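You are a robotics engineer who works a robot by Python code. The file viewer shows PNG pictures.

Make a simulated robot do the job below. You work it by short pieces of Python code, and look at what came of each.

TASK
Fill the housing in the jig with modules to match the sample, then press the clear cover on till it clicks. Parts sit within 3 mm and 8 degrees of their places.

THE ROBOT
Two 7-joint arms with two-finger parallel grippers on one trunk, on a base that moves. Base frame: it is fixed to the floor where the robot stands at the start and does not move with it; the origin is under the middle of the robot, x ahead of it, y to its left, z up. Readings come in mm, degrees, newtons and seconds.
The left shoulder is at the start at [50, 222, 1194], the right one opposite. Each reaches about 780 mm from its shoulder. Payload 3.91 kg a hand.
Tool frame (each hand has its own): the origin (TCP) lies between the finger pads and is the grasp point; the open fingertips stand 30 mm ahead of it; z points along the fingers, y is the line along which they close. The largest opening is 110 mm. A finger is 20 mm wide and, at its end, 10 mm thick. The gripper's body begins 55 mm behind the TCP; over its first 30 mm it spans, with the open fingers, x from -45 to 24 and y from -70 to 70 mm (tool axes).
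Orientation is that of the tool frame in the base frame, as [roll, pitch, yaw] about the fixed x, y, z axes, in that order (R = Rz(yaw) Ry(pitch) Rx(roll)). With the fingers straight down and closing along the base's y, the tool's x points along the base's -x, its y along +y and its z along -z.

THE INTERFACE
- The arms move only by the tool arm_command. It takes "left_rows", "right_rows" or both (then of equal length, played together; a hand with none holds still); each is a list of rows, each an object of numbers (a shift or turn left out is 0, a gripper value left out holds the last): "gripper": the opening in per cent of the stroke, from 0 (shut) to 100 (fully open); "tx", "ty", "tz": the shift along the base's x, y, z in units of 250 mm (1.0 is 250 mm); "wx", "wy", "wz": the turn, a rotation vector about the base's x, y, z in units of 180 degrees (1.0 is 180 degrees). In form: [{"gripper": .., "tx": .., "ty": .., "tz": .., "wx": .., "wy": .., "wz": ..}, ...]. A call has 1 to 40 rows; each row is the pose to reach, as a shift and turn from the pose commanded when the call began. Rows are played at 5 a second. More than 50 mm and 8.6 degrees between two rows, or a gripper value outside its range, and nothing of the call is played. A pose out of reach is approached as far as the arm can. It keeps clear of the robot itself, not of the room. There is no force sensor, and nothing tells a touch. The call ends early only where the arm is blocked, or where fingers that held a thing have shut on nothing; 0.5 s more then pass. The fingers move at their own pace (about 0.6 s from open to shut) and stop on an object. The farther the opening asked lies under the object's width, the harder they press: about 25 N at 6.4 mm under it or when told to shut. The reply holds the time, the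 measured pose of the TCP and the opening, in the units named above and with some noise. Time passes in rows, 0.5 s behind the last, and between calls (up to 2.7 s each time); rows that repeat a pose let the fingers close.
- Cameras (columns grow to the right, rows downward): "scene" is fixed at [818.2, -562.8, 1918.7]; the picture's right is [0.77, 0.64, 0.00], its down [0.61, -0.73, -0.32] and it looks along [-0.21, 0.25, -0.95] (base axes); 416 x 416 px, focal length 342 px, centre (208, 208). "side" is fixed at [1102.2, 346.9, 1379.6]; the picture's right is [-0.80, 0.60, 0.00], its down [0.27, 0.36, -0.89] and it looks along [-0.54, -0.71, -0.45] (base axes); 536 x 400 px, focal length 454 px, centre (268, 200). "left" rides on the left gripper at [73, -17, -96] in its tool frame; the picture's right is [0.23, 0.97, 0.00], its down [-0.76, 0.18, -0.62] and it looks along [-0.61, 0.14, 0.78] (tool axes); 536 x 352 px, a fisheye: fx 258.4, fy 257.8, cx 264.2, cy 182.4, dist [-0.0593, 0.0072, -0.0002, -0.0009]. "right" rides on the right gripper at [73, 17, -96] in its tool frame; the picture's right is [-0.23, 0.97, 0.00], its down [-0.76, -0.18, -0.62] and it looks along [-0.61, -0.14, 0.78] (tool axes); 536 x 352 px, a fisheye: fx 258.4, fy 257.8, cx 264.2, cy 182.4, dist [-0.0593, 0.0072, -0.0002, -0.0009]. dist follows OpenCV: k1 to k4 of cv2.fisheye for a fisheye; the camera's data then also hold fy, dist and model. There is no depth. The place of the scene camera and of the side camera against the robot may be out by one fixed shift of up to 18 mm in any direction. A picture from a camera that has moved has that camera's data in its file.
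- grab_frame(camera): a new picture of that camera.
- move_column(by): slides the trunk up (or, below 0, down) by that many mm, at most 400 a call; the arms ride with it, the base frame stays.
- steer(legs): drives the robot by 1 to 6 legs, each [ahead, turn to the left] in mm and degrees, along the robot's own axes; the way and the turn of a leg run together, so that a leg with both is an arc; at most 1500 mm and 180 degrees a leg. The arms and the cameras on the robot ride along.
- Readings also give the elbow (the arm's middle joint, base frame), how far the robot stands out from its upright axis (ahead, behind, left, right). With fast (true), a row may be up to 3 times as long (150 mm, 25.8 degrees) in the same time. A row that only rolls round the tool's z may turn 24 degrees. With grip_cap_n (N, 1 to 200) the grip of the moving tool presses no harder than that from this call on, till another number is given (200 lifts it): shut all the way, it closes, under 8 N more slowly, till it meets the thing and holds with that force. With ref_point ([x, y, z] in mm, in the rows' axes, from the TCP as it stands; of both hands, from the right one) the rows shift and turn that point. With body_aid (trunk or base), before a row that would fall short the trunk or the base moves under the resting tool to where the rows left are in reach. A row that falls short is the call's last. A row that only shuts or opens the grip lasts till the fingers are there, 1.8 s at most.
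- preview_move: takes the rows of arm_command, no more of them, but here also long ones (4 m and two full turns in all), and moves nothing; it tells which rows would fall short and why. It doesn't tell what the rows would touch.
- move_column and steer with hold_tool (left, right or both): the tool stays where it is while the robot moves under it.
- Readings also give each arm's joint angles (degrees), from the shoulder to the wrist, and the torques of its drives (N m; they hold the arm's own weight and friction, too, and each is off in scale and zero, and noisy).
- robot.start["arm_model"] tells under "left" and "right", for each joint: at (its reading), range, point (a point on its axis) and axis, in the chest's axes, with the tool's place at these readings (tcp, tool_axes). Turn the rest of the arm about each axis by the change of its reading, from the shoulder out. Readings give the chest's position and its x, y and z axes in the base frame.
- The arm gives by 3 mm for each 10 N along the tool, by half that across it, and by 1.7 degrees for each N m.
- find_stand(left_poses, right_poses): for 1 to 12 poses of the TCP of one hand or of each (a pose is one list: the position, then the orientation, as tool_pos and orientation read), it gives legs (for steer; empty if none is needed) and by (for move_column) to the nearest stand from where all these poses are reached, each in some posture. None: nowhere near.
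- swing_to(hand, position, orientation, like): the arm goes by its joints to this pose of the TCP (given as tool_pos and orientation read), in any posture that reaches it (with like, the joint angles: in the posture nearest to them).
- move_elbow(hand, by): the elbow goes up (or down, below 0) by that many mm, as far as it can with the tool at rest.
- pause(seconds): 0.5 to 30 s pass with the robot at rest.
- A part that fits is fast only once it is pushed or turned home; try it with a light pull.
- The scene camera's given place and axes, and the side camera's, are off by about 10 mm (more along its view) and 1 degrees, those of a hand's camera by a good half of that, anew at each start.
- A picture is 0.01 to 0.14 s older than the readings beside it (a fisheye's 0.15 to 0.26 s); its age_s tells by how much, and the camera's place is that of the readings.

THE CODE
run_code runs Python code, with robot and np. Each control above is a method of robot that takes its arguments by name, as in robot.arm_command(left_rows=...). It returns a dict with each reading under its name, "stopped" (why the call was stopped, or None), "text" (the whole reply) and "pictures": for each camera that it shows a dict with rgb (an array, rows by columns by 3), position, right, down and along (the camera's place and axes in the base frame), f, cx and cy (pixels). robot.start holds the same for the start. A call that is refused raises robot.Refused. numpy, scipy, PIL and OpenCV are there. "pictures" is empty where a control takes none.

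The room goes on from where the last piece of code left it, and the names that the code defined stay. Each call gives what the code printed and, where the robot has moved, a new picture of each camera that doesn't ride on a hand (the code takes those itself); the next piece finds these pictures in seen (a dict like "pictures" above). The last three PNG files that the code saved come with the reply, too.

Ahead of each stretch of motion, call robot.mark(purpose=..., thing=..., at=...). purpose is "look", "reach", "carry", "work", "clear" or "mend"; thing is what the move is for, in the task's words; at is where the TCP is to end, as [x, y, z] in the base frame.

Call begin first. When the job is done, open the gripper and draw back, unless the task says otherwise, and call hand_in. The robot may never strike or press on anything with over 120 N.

Request:
begin()

```text
The code runs in /workdir/runs/start0.
t: 0.0
left_tool_pos: [339.4, -45.9, 1229.5]
left_orientation: [180.0, 0.0, -179.8]
left_width: 110.1
left_joint angles: [123.2, 6.0, -84.2, 86.5, -57.1, 100.0, -94.7]
left_joint torques: [10.84, 2.45, 5.44, -2.78, 0.19, 0.01, -0.11]
left_elbow: [298.6, 232.2, 1358.1]
right_tool_pos: [300.4, -356.8, 1171.3]
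right_orientation: [-179.9, 0.1, -180.0]
right_width: 109.8
right_joint angles: [-3.0, 103.9, 30.6, 119.7, -63.5, 105.7, -142.5]
right_joint torques: [4.8, 8.17, 4.09, -1.84, 0.06, 0.07, 0.0]
right_elbow: [74.0, -509.4, 1275.0]
trunk travel left (down, up): [-436.0, 47.0]
robot x, y, heading: [0.1, -0.7, -0.1]
stands out: [384.0, 293.0, 293.0, 578.0]
chest position: [0.5, -0.6, 1196.0]
chest axes: [[1.0, 0.0, 0.0], [0.0, 1.0, 0.0], [0.0, 0.0, 1.0]]
at 0 s; pictures: scene, side
```

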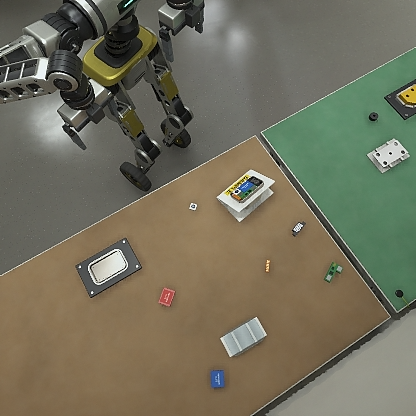

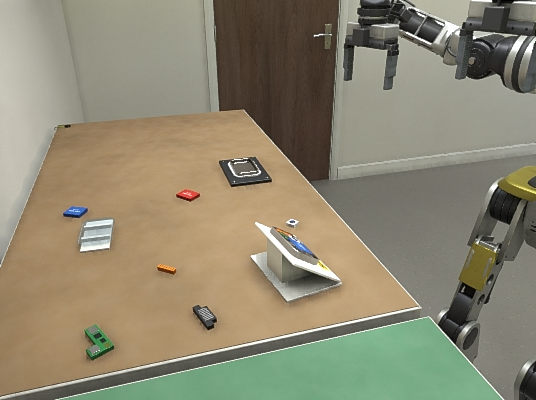

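```python
from PIL import Image
import cv2, json
print(robot.start.keys())
print({k:v for k,v in robot.start.items() if k not in('pictures','text')})
P=robot.start['pictures']
for k,v in P.items():
    print(k,{a:b for a,b in v.items() if a!='rgb'})
def save(rgb,name,s=3,box=None):
    im=Image.fromarray(np.asarray(rgb).astype(np.uint8))
    if box: im=im.crop(box)
    im=im.resize((int(im.width*s),int(im.height*s)),Image.LANCZOS); im.save(name)
save(P['scene']['rgb'],'scene.png',3)
save(P['side']['rgb'],'side.png',3)
```

```text
dict_keys(['stopped', 'text', 't', 'left_tool_pos', 'left_orientation', 'left_width', 'left_joint angles', 'left_joint torques', 'left_elbow', 'right_tool_pos', 'right_orientation', 'right_width', 'right_joint angles', 'right_joint torques', 'right_elbow', 'trunk travel left (down, up)', 'robot x, y, heading', 'stands out', 'chest position', 'chest axes', 'pictures', 'arm_model'])
{'stopped': None, 't': 0.0, 'left_tool_pos': [339.4, -45.9, 1229.5], 'left_orientation': [180.0, 0.0, -179.8], 'left_width': 110.1, 'left_joint angles': [123.2, 6.0, -84.2, 86.5, -57.1, 100.0, -94.7], 'left_joint torques': [10.84, 2.45, 5.44, -2.78, 0.19, 0.01, -0.11], 'left_elbow': [298.6, 232.2, 1358.1], 'right_tool_pos': [300.4, -356.8, 1171.3], 'right_orientation': [-179.9, 0.1, -180.0], 'right_width': 109.8, 'right_joint angles': [-3.0, 103.9, 30.6, 119.7, -63.5, 105.7, -142.5], 'right_joint torques': [4.8, 8.17, 4.09, -1.84, 0.06, 0.07, 0.0], 'right_elbow': [74.0, -509.4, 1275.0], 'trunk travel left (down, up)': [-436.0, 47.0], 'robot x, y, heading': [0.1, -0.7, -0.1], 'stands out': [384.0, 293.0, 293.0, 578.0], 'chest position': [0.5, -0.6, 1196.0], 'chest axes': [[1.0, 0.0, 0.0], [0.0, 1.0, 0.0], [0.0, 0.0, 1.0]], 'arm_model': {'left': {'at': [123.16, 6.02, -84.16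, 86.54, -57.11, 100.04, -94.68], 'range': [[-66.0, 170.0], [-23.0, 147.0], [-147.0, 147.0], [2.0, 144.0], [-164.0, 164.0], [-115.0, 115.0], [-172.0, 172.0]], 'point': [[50.0, 157.8, 0.0], [50.0, 222.2, 0.0], [124.3, 231.6, 48.6], [298.4, 233.6, 164.7], [322.5, 146.5, 191.5], [338.5, -45.7, 225.8], [338.5, -45.7, 170.8]], 'axis': [[0.0, -1.0, 0.0], [-0.547, 0.0, 0.8371], [-0.8325, -0.1048, -0.544], [0.5531, -0.1012, -0.8269], [-0.0818, 0.9812, -0.1749], [0.9965, 0.0831, -0.0003], [0.0003, 0.0006, 1.0]], 'slides': [False, False, False, False, False, False, False], 'tcp': [338.5, -45.8, 35.8], 'tool_axes': [[-1.0, -0.0015, 0.0003], [-0.0015, 1.0, -0.0006], [-0.0003, -0.0006, -1.0]]}, 'right': {'at': [-3.03, 103.87, 30.58, 119.68, -63.55, 105.73, -142.5], 'range': [[-66.0, 170.0], [-23.0, 147.0], [-147.0, 147.0], [2.0, 144.0], [-164.0, 164.0], [-115.0, 115.0], [-172.0, 172.0]], 'point': [[50.0, -157.8, 0.0], [50.0, -222.2, 0.0], [51.1, -308.9, 21.4], [71.5, -508.7, 80.2], [150.8, -470.3, 113.7], [300.3, -355.4, 166.7], [300.3, -355.5, 111.7]], 'axis': [[0.0, -1.0, 0.0], [-0.9986, 0.0, 0.0529], [0.0127, -0.9708, 0.2394], [-0.4638, 0.2064, 0.8616], [0.7633, 0.5867, 0.2703], [-0.6092, 0.793, -0.0009], [0.0, -0.0012, -1.0]], 'slides': [False, False, False, False, False, False, False], 'tcp': [300.3, -355.6, -23.3], 'tool_axes': [[-1.0, -0.0006, 0.0], [-0.0006, 1.0, -0.0012], [0.0, -0.0012, -1.0]]}}}
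scene {'position': array([ 818.2, -562.8, 1918.7]), 'right': array([0.7683, 0.6401, 0.    ]), 'down': array([ 0.6057, -0.7269, -0.3236]), 'along': array([-0.2071,  0.2486, -0.9462]), 'f': 342.2, 'cx': 208.0, 'cy': 208.0, 'age_s': 0.049}
right {'position': array([ 227.4, -337.6, 1267.3]), 'right': array([ 0.227 ,  0.9739, -0.0025]), 'down': array([ 0.7617, -0.176 ,  0.6235]), 'along': array([ 0.6068, -0.1435, -0.7818]), 'f': 258.4, 'cx': 264.2, 'cy': 182.4, 'fy': 257.8, 'dist': array([-0.0593,  0.0072, -0.0002, -0.0009]), 'model': 'fisheye', 'age_s': 0.187}
left {'position': array([ 266.7,  -62.3, 1327.3]), 'right': array([-2.289e-01,  9.735e-01, -4.000e-04]), 'down': array([0.7614, 0.1792, 0.623 ]), 'along': array([ 0.6065,  0.1423, -0.7822]), 'f': 258.4, 'cx': 264.2, 'cy': 182.4, 'fy': 257.8, 'dist': array([-0.0593,  0.0072, -0.0002, -0.0009]), 'model': 'fisheye', 'age_s': 0.226}
side {'position': array([1102.2,  346.9, 1379.6]), 'right': array([-0.7963,  0.6049,  0.    ]), 'down': array([ 0.271 ,  0.3567, -0.894 ]), 'along': array([-0.5408, -0.7119, -0.448 ]), 'f': 453.5, 'cx': 268.0, 'cy': 200.0, 'age_s': 0.029}
at 0 s; pictures: scene.png, side.png
```

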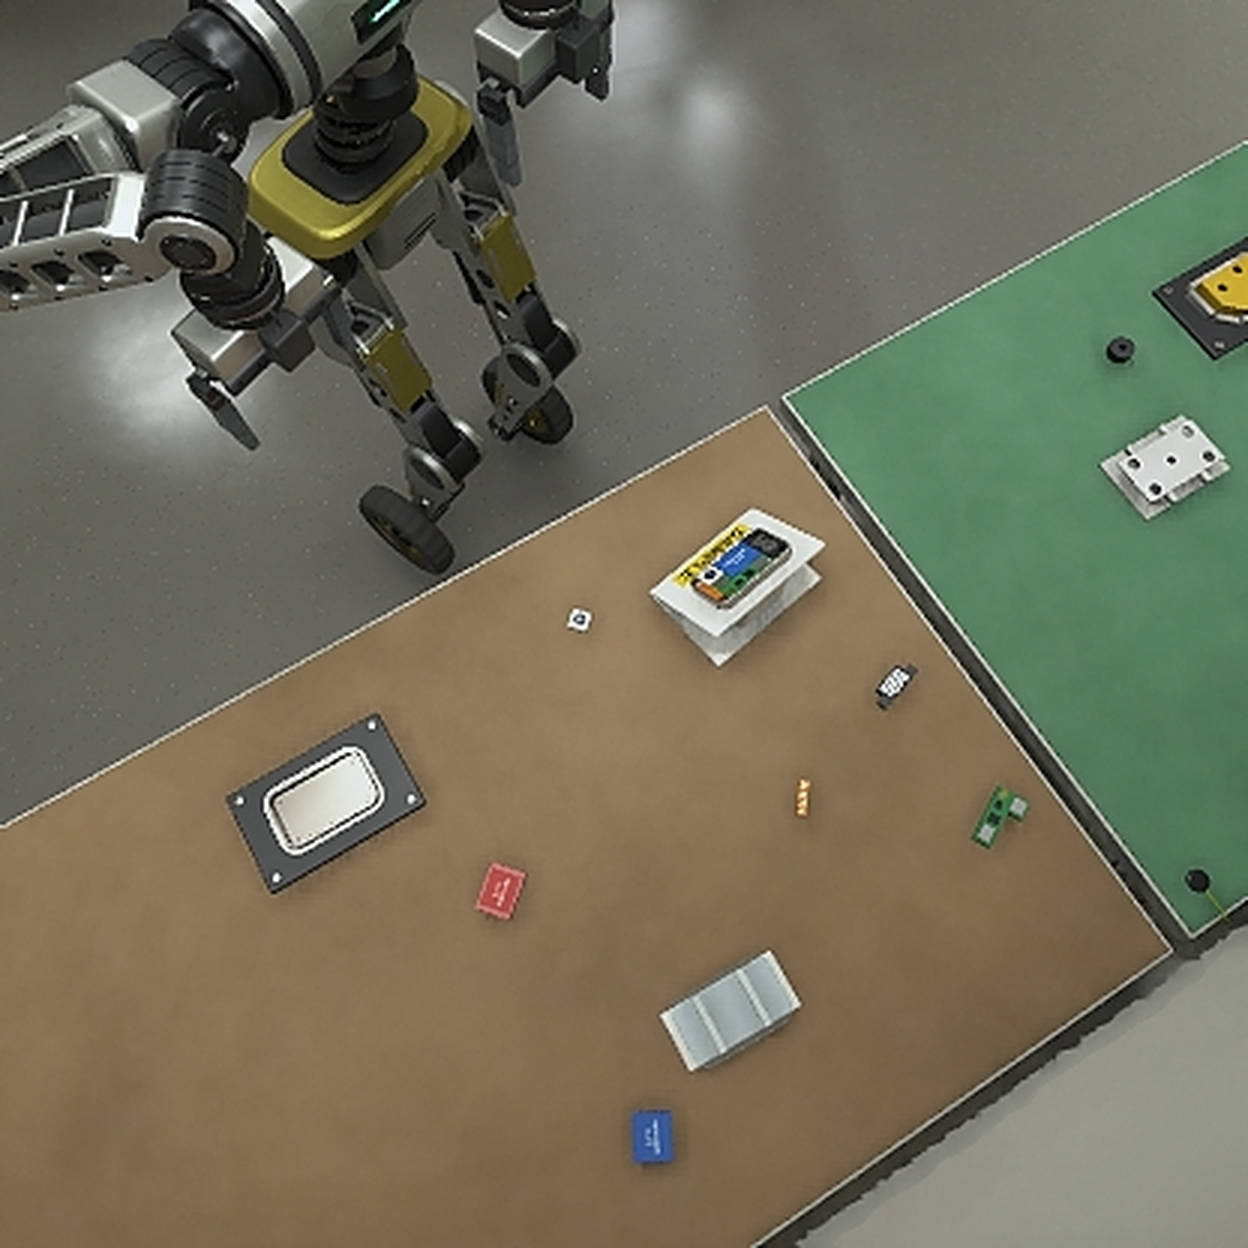

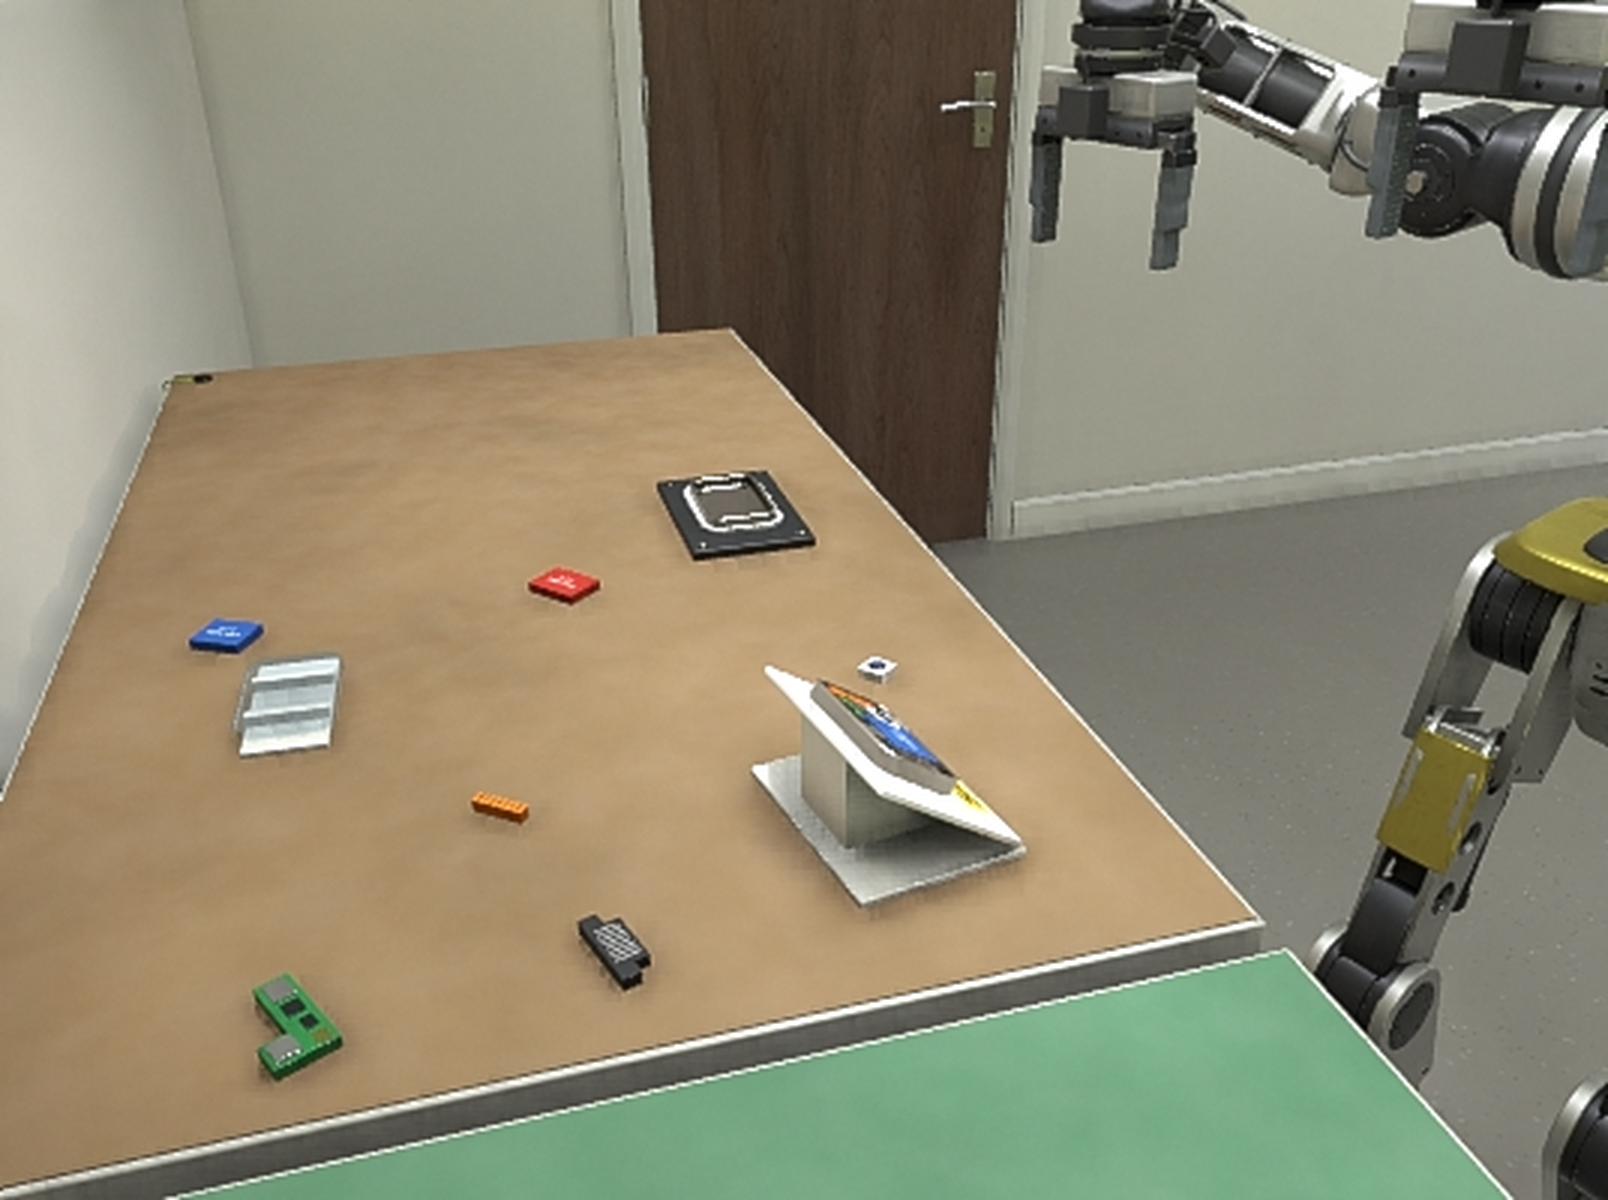

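```python
save(P['left']['rgb'],'left.png',3)
save(P['right']['rgb'],'right.png',3)
```

```text
at 0 s; pictures: left.png, right.png
```

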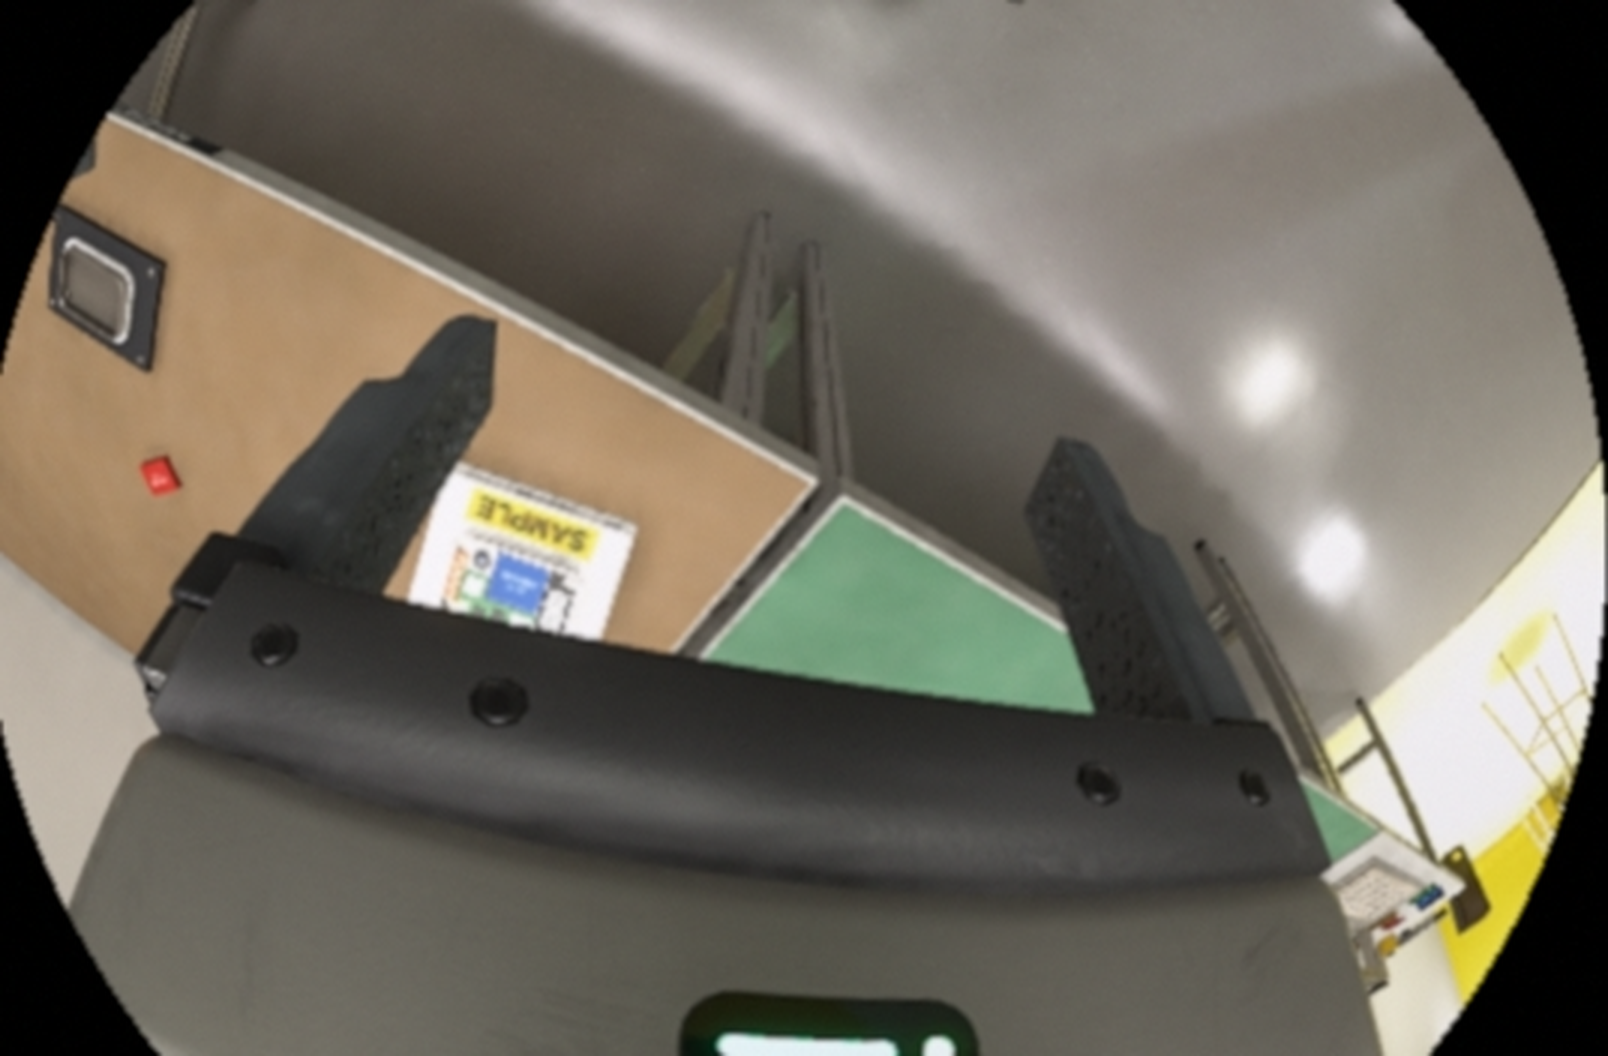

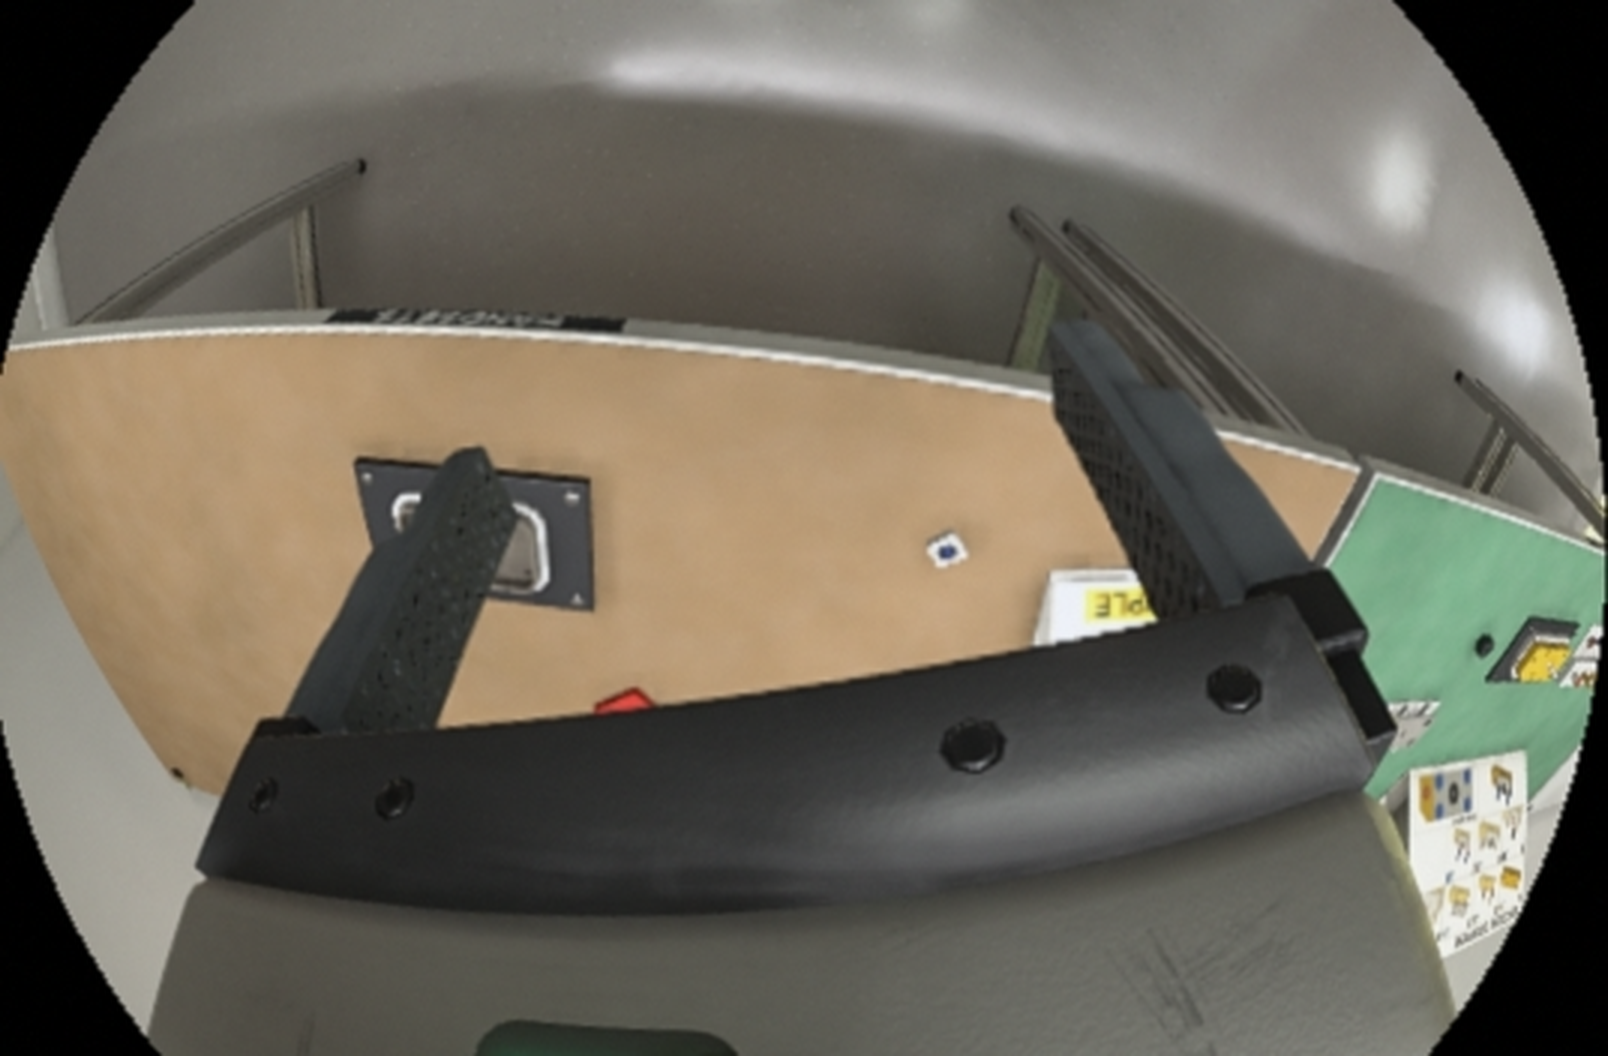

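```python
from scipy.spatial.transform import Rotation as Rot
def camR(c): return np.array([c['right'],c['down'],c['along']],float)
def ray(c,u,v):
    if c.get('model')=='fisheye':
        x=(u-c['cx'])/c['f']; y=(v-c['cy'])/c['fy']; td=np.hypot(x,y); k=c['dist']; t=td
        for _ in range(20):
            t=td/(1+k[0]*t**2+k[1]*t**4+k[2]*t**6+k[3]*t**8)
        d=np.array([np.sin(t)*x/max(td,1e-9),np.sin(t)*y/max(td,1e-9),np.cos(t)])
    else:
        d=np.array([(u-c['cx'])/c['f'],(v-c['cy'])/c['f'],1.]); d/=np.linalg.norm(d)
    return camR(c).T@d
def proj(c,X):
    X=np.asarray(X,float); p=(X-np.asarray(c['position']))@camR(c).T
    if c.get('model')=='fisheye':
        r=np.hypot(p[...,0],p[...,1]); t=np.arctan2(r,p[...,2]); k=c['dist']
        td=t*(1+k[0]*t**2+k[1]*t**4+k[2]*t**6+k[3]*t**8); s=td/np.maximum(r,1e-9)
        return np.stack([c['cx']+c['f']*s*p[...,0],c['cy']+c['fy']*s*p[...,1]],-1)
    return np.stack([c['cx']+c['f']*p[...,0]/p[...,2],c['cy']+c['f']*p[...,1]/p[...,2]],-1)
def onz(c,u,v,z):
    d=ray(c,u,v); o=np.asarray(c['position'],float); return o+d*(z-o[2])/d[2]
def tri(obs):
    A=np.zeros((3,3));b=np.zeros(3)
    for c,u,v in obs:
        d=ray(c,u,v);M=np.eye(3)-np.outer(d,d);A+=M;b+=M@np.asarray(c['position'],float)
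    X=np.linalg.solve(A,b)
    res=[np.linalg.norm(np.cross(X-c['position'],ray(c,u,v))) for c,u,v in obs]
    return X,res
g=robot.grab_frame(camera='scene'); print(g.keys(), g['t'] if 't' in g else None)
def grab(cam,n=1):
    cs=[robot.grab_frame(camera=cam)['pictures'][cam] for _ in range(n)]
    c=dict(cs[-1]); c['rgb']=np.mean([x['rgb'].astype(float) for x in cs],0)
    for k in('position','right','down','along'): c[k]=np.mean([x[k] for x in cs],0)
    return c
S0=grab('scene',8); D0=grab('side',8); L0=grab('left',8); R0=grab('right',8)
print(robot.grab_frame(camera='scene')['text'])
pts={'cam':((579,619),(877,665)),'red':((500,890),(564,580)),'blue':((652,1136),(227,631)),'orange':((803,797),(500,802)),'spk':((895,684),(616,941)),'corner':((767,406),(1262,921)),'jigA':((376,714),(815,539)),'jigB':((425,800),(694,551)),'jigC':((273,890),(657,481)),'jigD':((226,800),(768,471))}
for k,(a,b) in pts.items():
    X,r=tri([(S0,a[0]/3,a[1]/3),(D0,b[0]/3,b[1]/3)]);print(k,X.round(1),np.round(r,1))
save(S0['rgb'],'a.png',10,(205,160,290,230))
save(L0['rgb'],'b.png',10,(125,140,225,225))
save(S0['rgb'],'c.png',10,(65,225,155,305))
```

```text
dict_keys(['stopped', 'text', 'taken', 'pictures']) None
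taken
cam [ 544.5 -313.8  890.4] [9.3 9.3]
red [ 664.1 -574.8  894.2] [12.8 12.8]
blue [ 911.9 -648.1  897.7] [13.6 13.6]
orange [ 840.7 -317.   895.5] [7.6 7.6]
spk [ 846.2 -162.9  895.6] [5.4 5.4]
corner [543.2  24.  879.6] [5. 5.]
jigA [ 445.6 -523.9  887.8] [14.3 14.3]
jigB [ 548.4 -557.4  893.8] [12.6 12.6]
jigC [ 492.2 -714.2  894.2] [15.8 15.8]
jigD [ 387.5 -682.3  887.8] [18.9 18.9]
at 0 s; pictures: a.png, b.png, c.png
```

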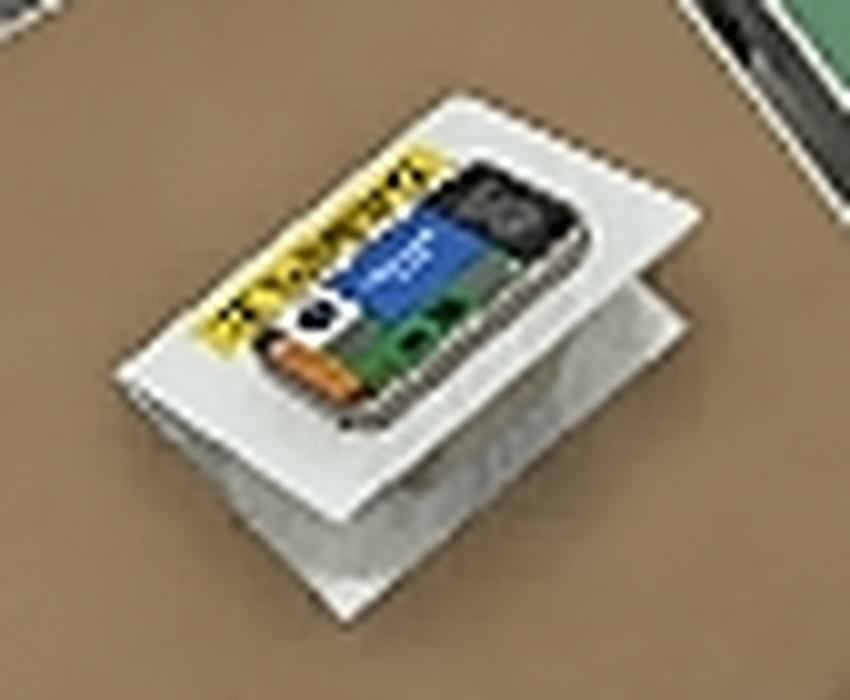

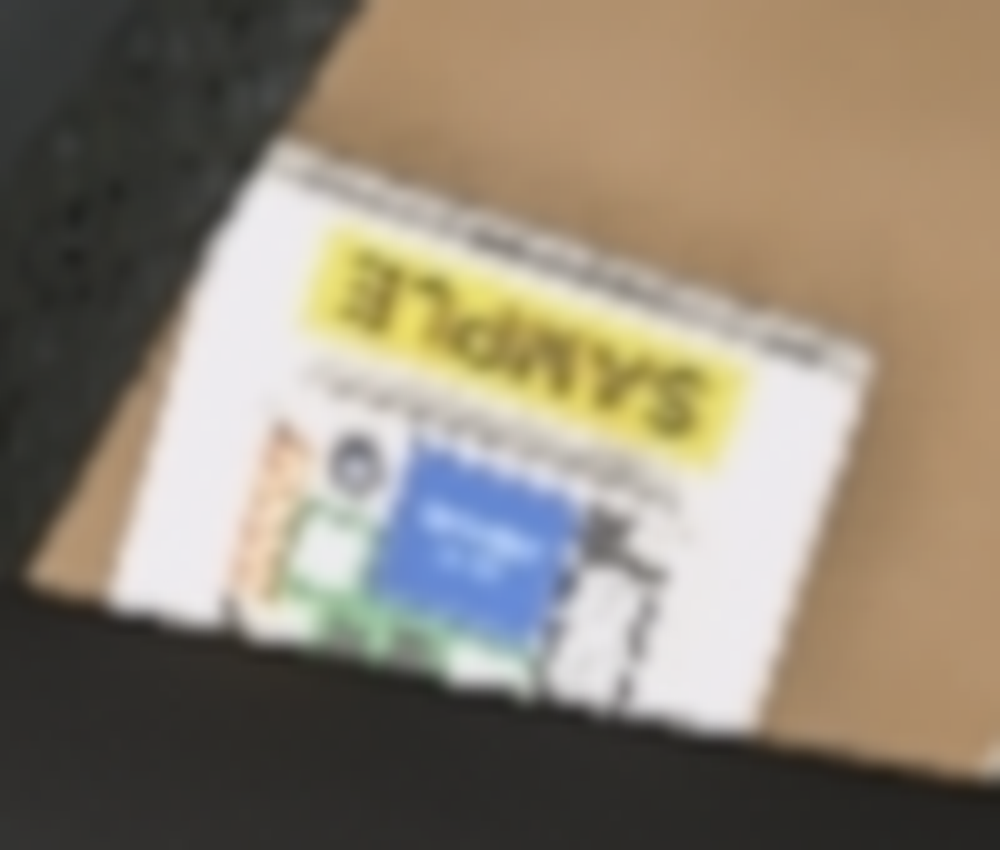

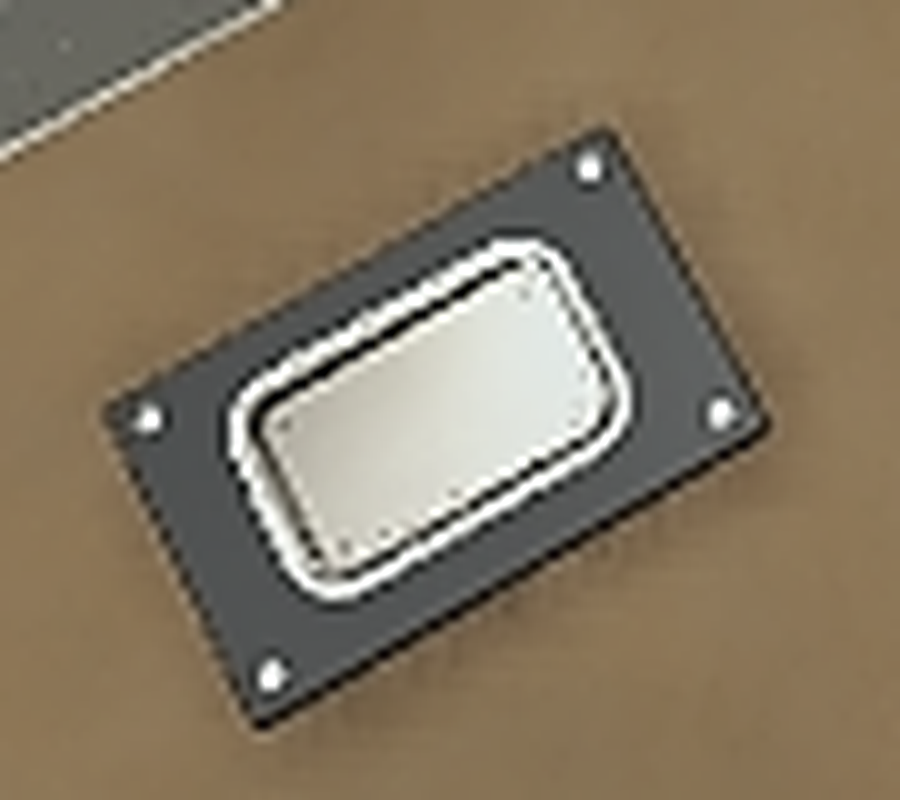

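```python
from PIL import ImageDraw
def crop(c,name,box,s,grid=10,pts=None,gamma=1.0):
    a=np.clip(np.asarray(c['rgb'],float),0,255)
    a=255*(a/255)**gamma
    im=Image.fromarray(a.astype(np.uint8)).crop(box); im=im.resize((im.width*s,im.height*s),Image.BICUBIC)
    d=ImageDraw.Draw(im)
    if grid:
        for u in range((box[0]//grid+1)*grid,box[2],grid):
            x=(u-box[0])*s; d.line([(x,0),(x,8)],fill=(255,255,0)); d.text((x+2,8),str(u),fill=(255,255,0))
        for v in range((box[1]//grid+1)*grid,box[3],grid):
            y=(v-box[1])*s; d.line([(0,y),(8,y)],fill=(255,255,0)); d.text((10,y-4),str(v),fill=(255,255,0))
    if pts is not None:
        for p in pts:
            x=(p[0]-box[0])*s;y=(p[1]-box[1])*s; d.ellipse([x-2,y-2,x+2,y+2],fill=(255,0,255))
    if name: im.save(name)
    return im
def Rof(o): return Rot.from_euler('xyz',o,degrees=True).as_matrix()
def tips(pos,o,w):
    R=Rof(o);return np.array([np.array(pos)+R@np.array([x,s*(w/2+t),30]) for s in(-1,1) for x in(-10,10) for t in (0,10)])
st=robot.start
tl=tips(st['left_tool_pos'],st['left_orientation'],110);tr=tips(st['right_tool_pos'],st['right_orientation'],110)
crop(D0,'a.png',(330,0,536,110),7,pts=proj(D0,np.vstack([tl,tr])))
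crop(S0,'b.png',(40,0,220,170),7,pts=proj(S0,np.vstack([tl,tr])))
crop(R0,'c.png',(100,90,420,220),5,pts=proj(R0,tr))
for k,p in {'edge0':(0,826),'corner':(767,406),'far':(1172,951),'far2':(755,1246),'board':(1000,815),'cover':(730,1010)}.items(): print(k,onz(S0,p[0]/3,p[1]/3,885).round())
```

```text
edge0 [ 250. -853.  885.]
corner [549.  17. 885.]
far [1208. -209.  885.]
far2 [1052. -662.  885.]
board [1010. -206.  885.]
cover [ 915. -523.  885.]
at 0 s; pictures: a.png, b.png, c.png
```

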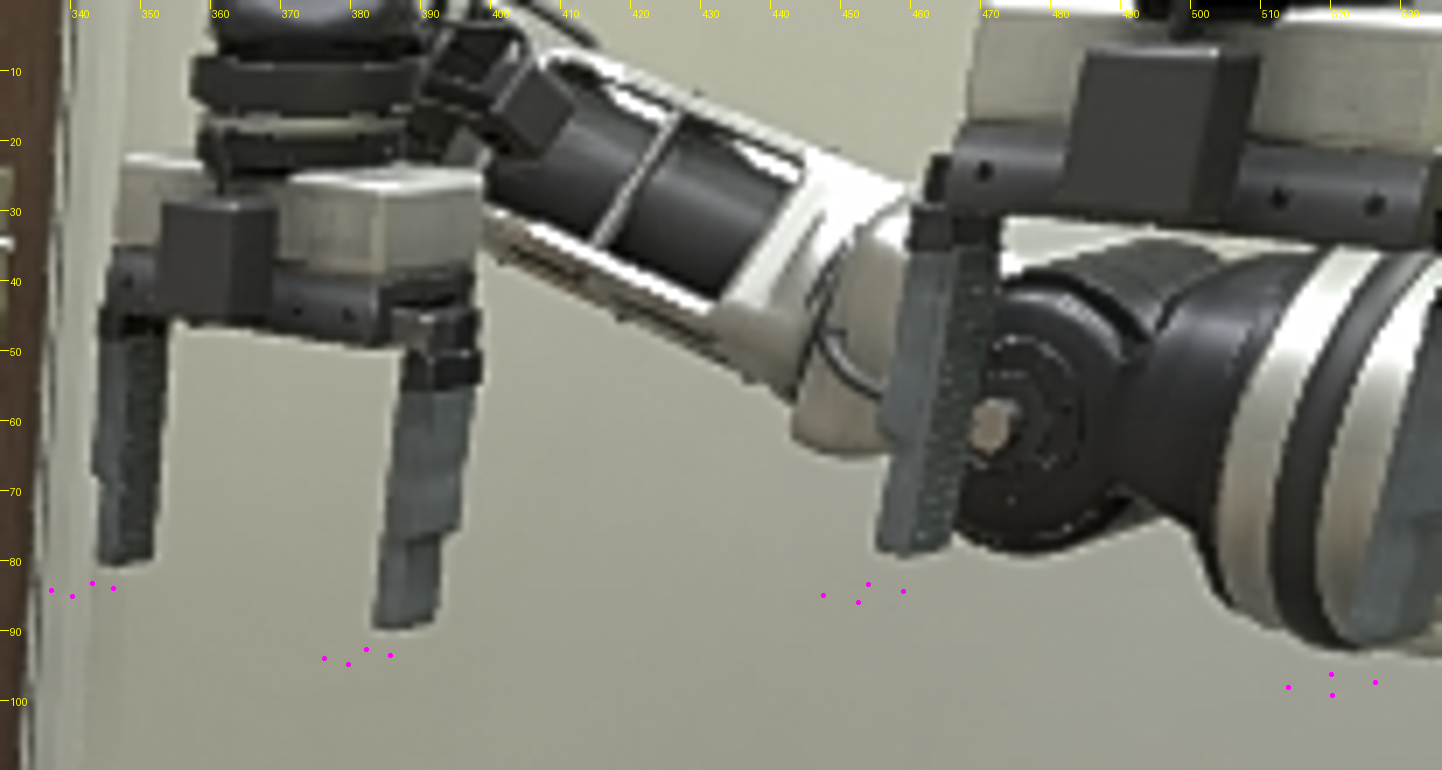

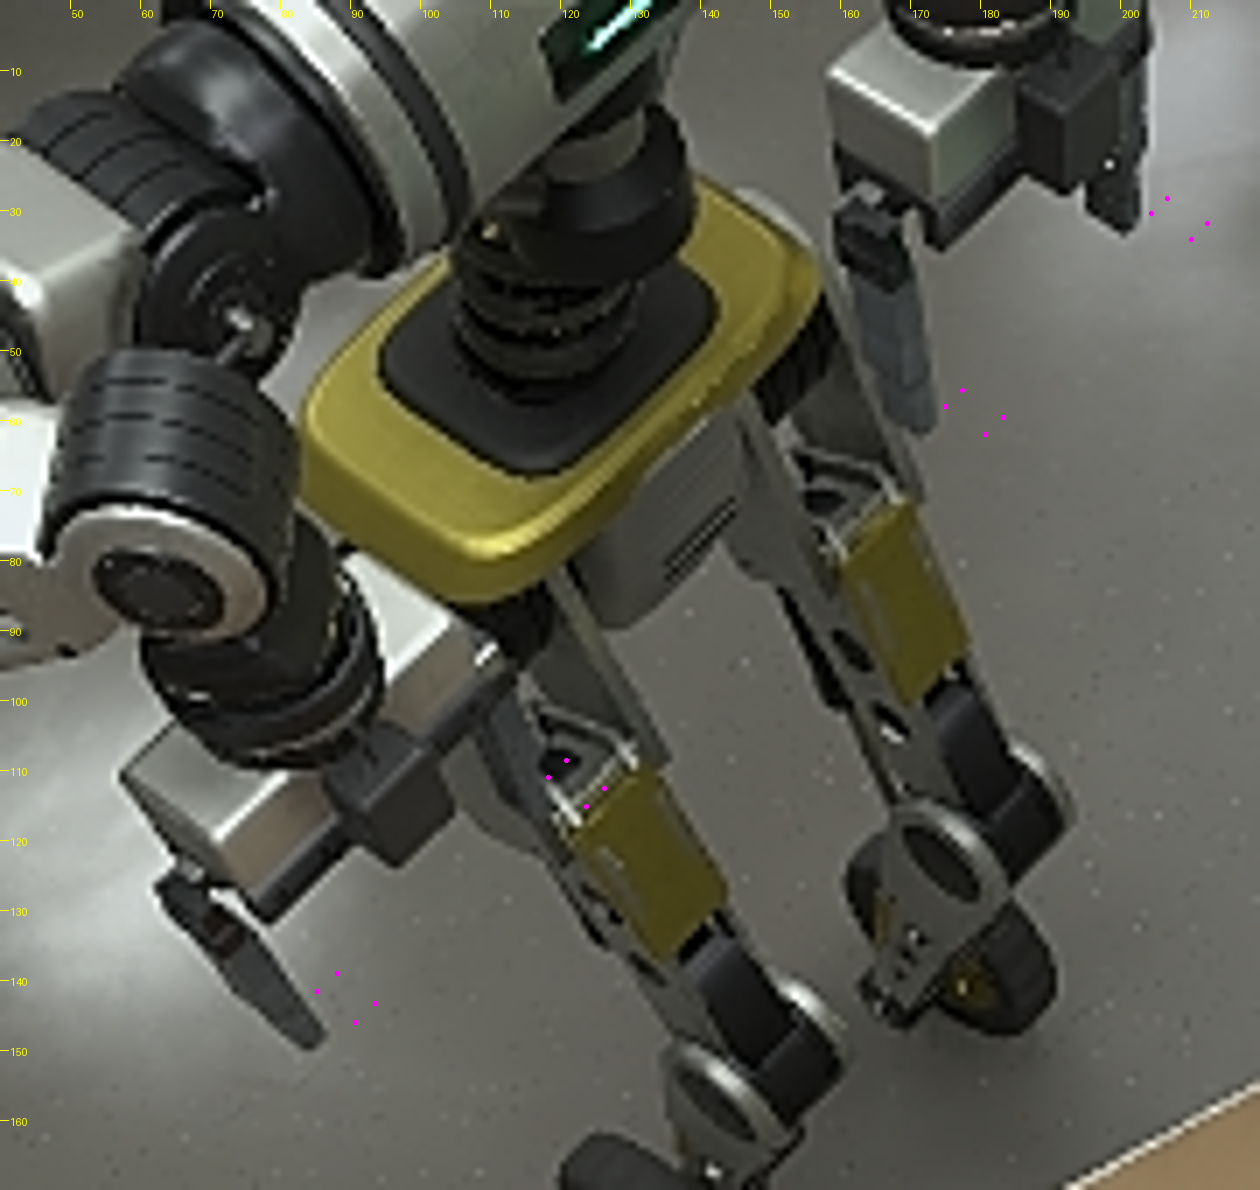

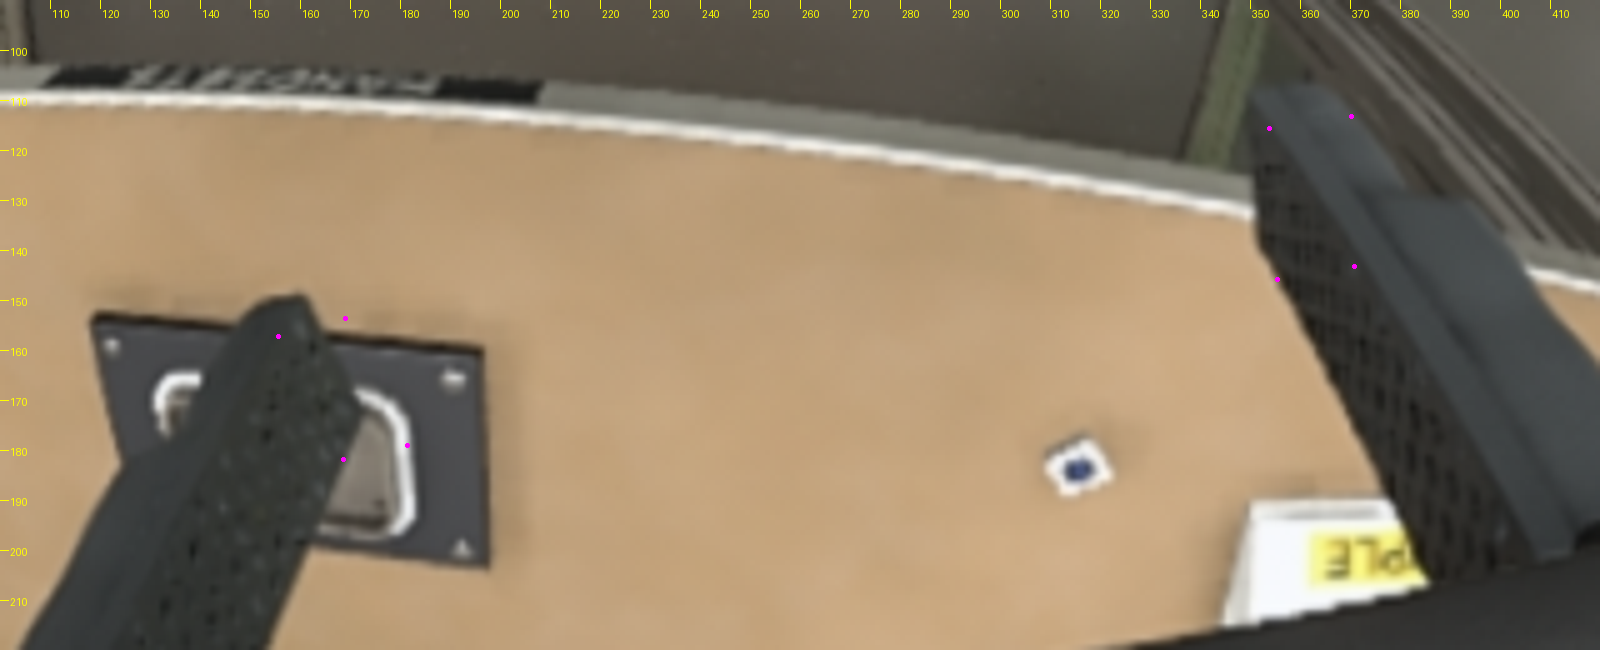

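```python
def sheet(items,name,cols=3):
    ims=[crop(c,None,b,s,grid=5 if (b[2]-b[0])<=70 else 10,gamma=g) for c,b,s,g in items]
    w=max(i.width for i in ims);h=max(i.height for i in ims);rows=(len(ims)+cols-1)//cols
    S=Image.new('RGB',(w*cols,h*rows))
    for k,i in enumerate(ims): S.paste(i,((k%cols)*w,(k//cols)*h))
    S.save(name)
sheet([(R0,(135,140,185,190),10,.6),(R0,(335,100,385,150),10,.6),(R0,(430,130,480,180),10,1),(L0,(135,95,185,145),10,.6),(L0,(330,135,380,185),10,.6),(L0,(250,140,300,190),10,1)],'a.png')
sheet([(L0,(10,60,80,130),8,.8),(L0,(30,130,100,200),8,1),(D0,(210,140,280,210),8,.8),(D0,(380,280,450,350),8,1),(S0,(230,110,300,180),8,1),(D0,(275,205,345,305),6,1)],'b.png')
```

```text
at 0 s; pictures: a.png, b.png
```

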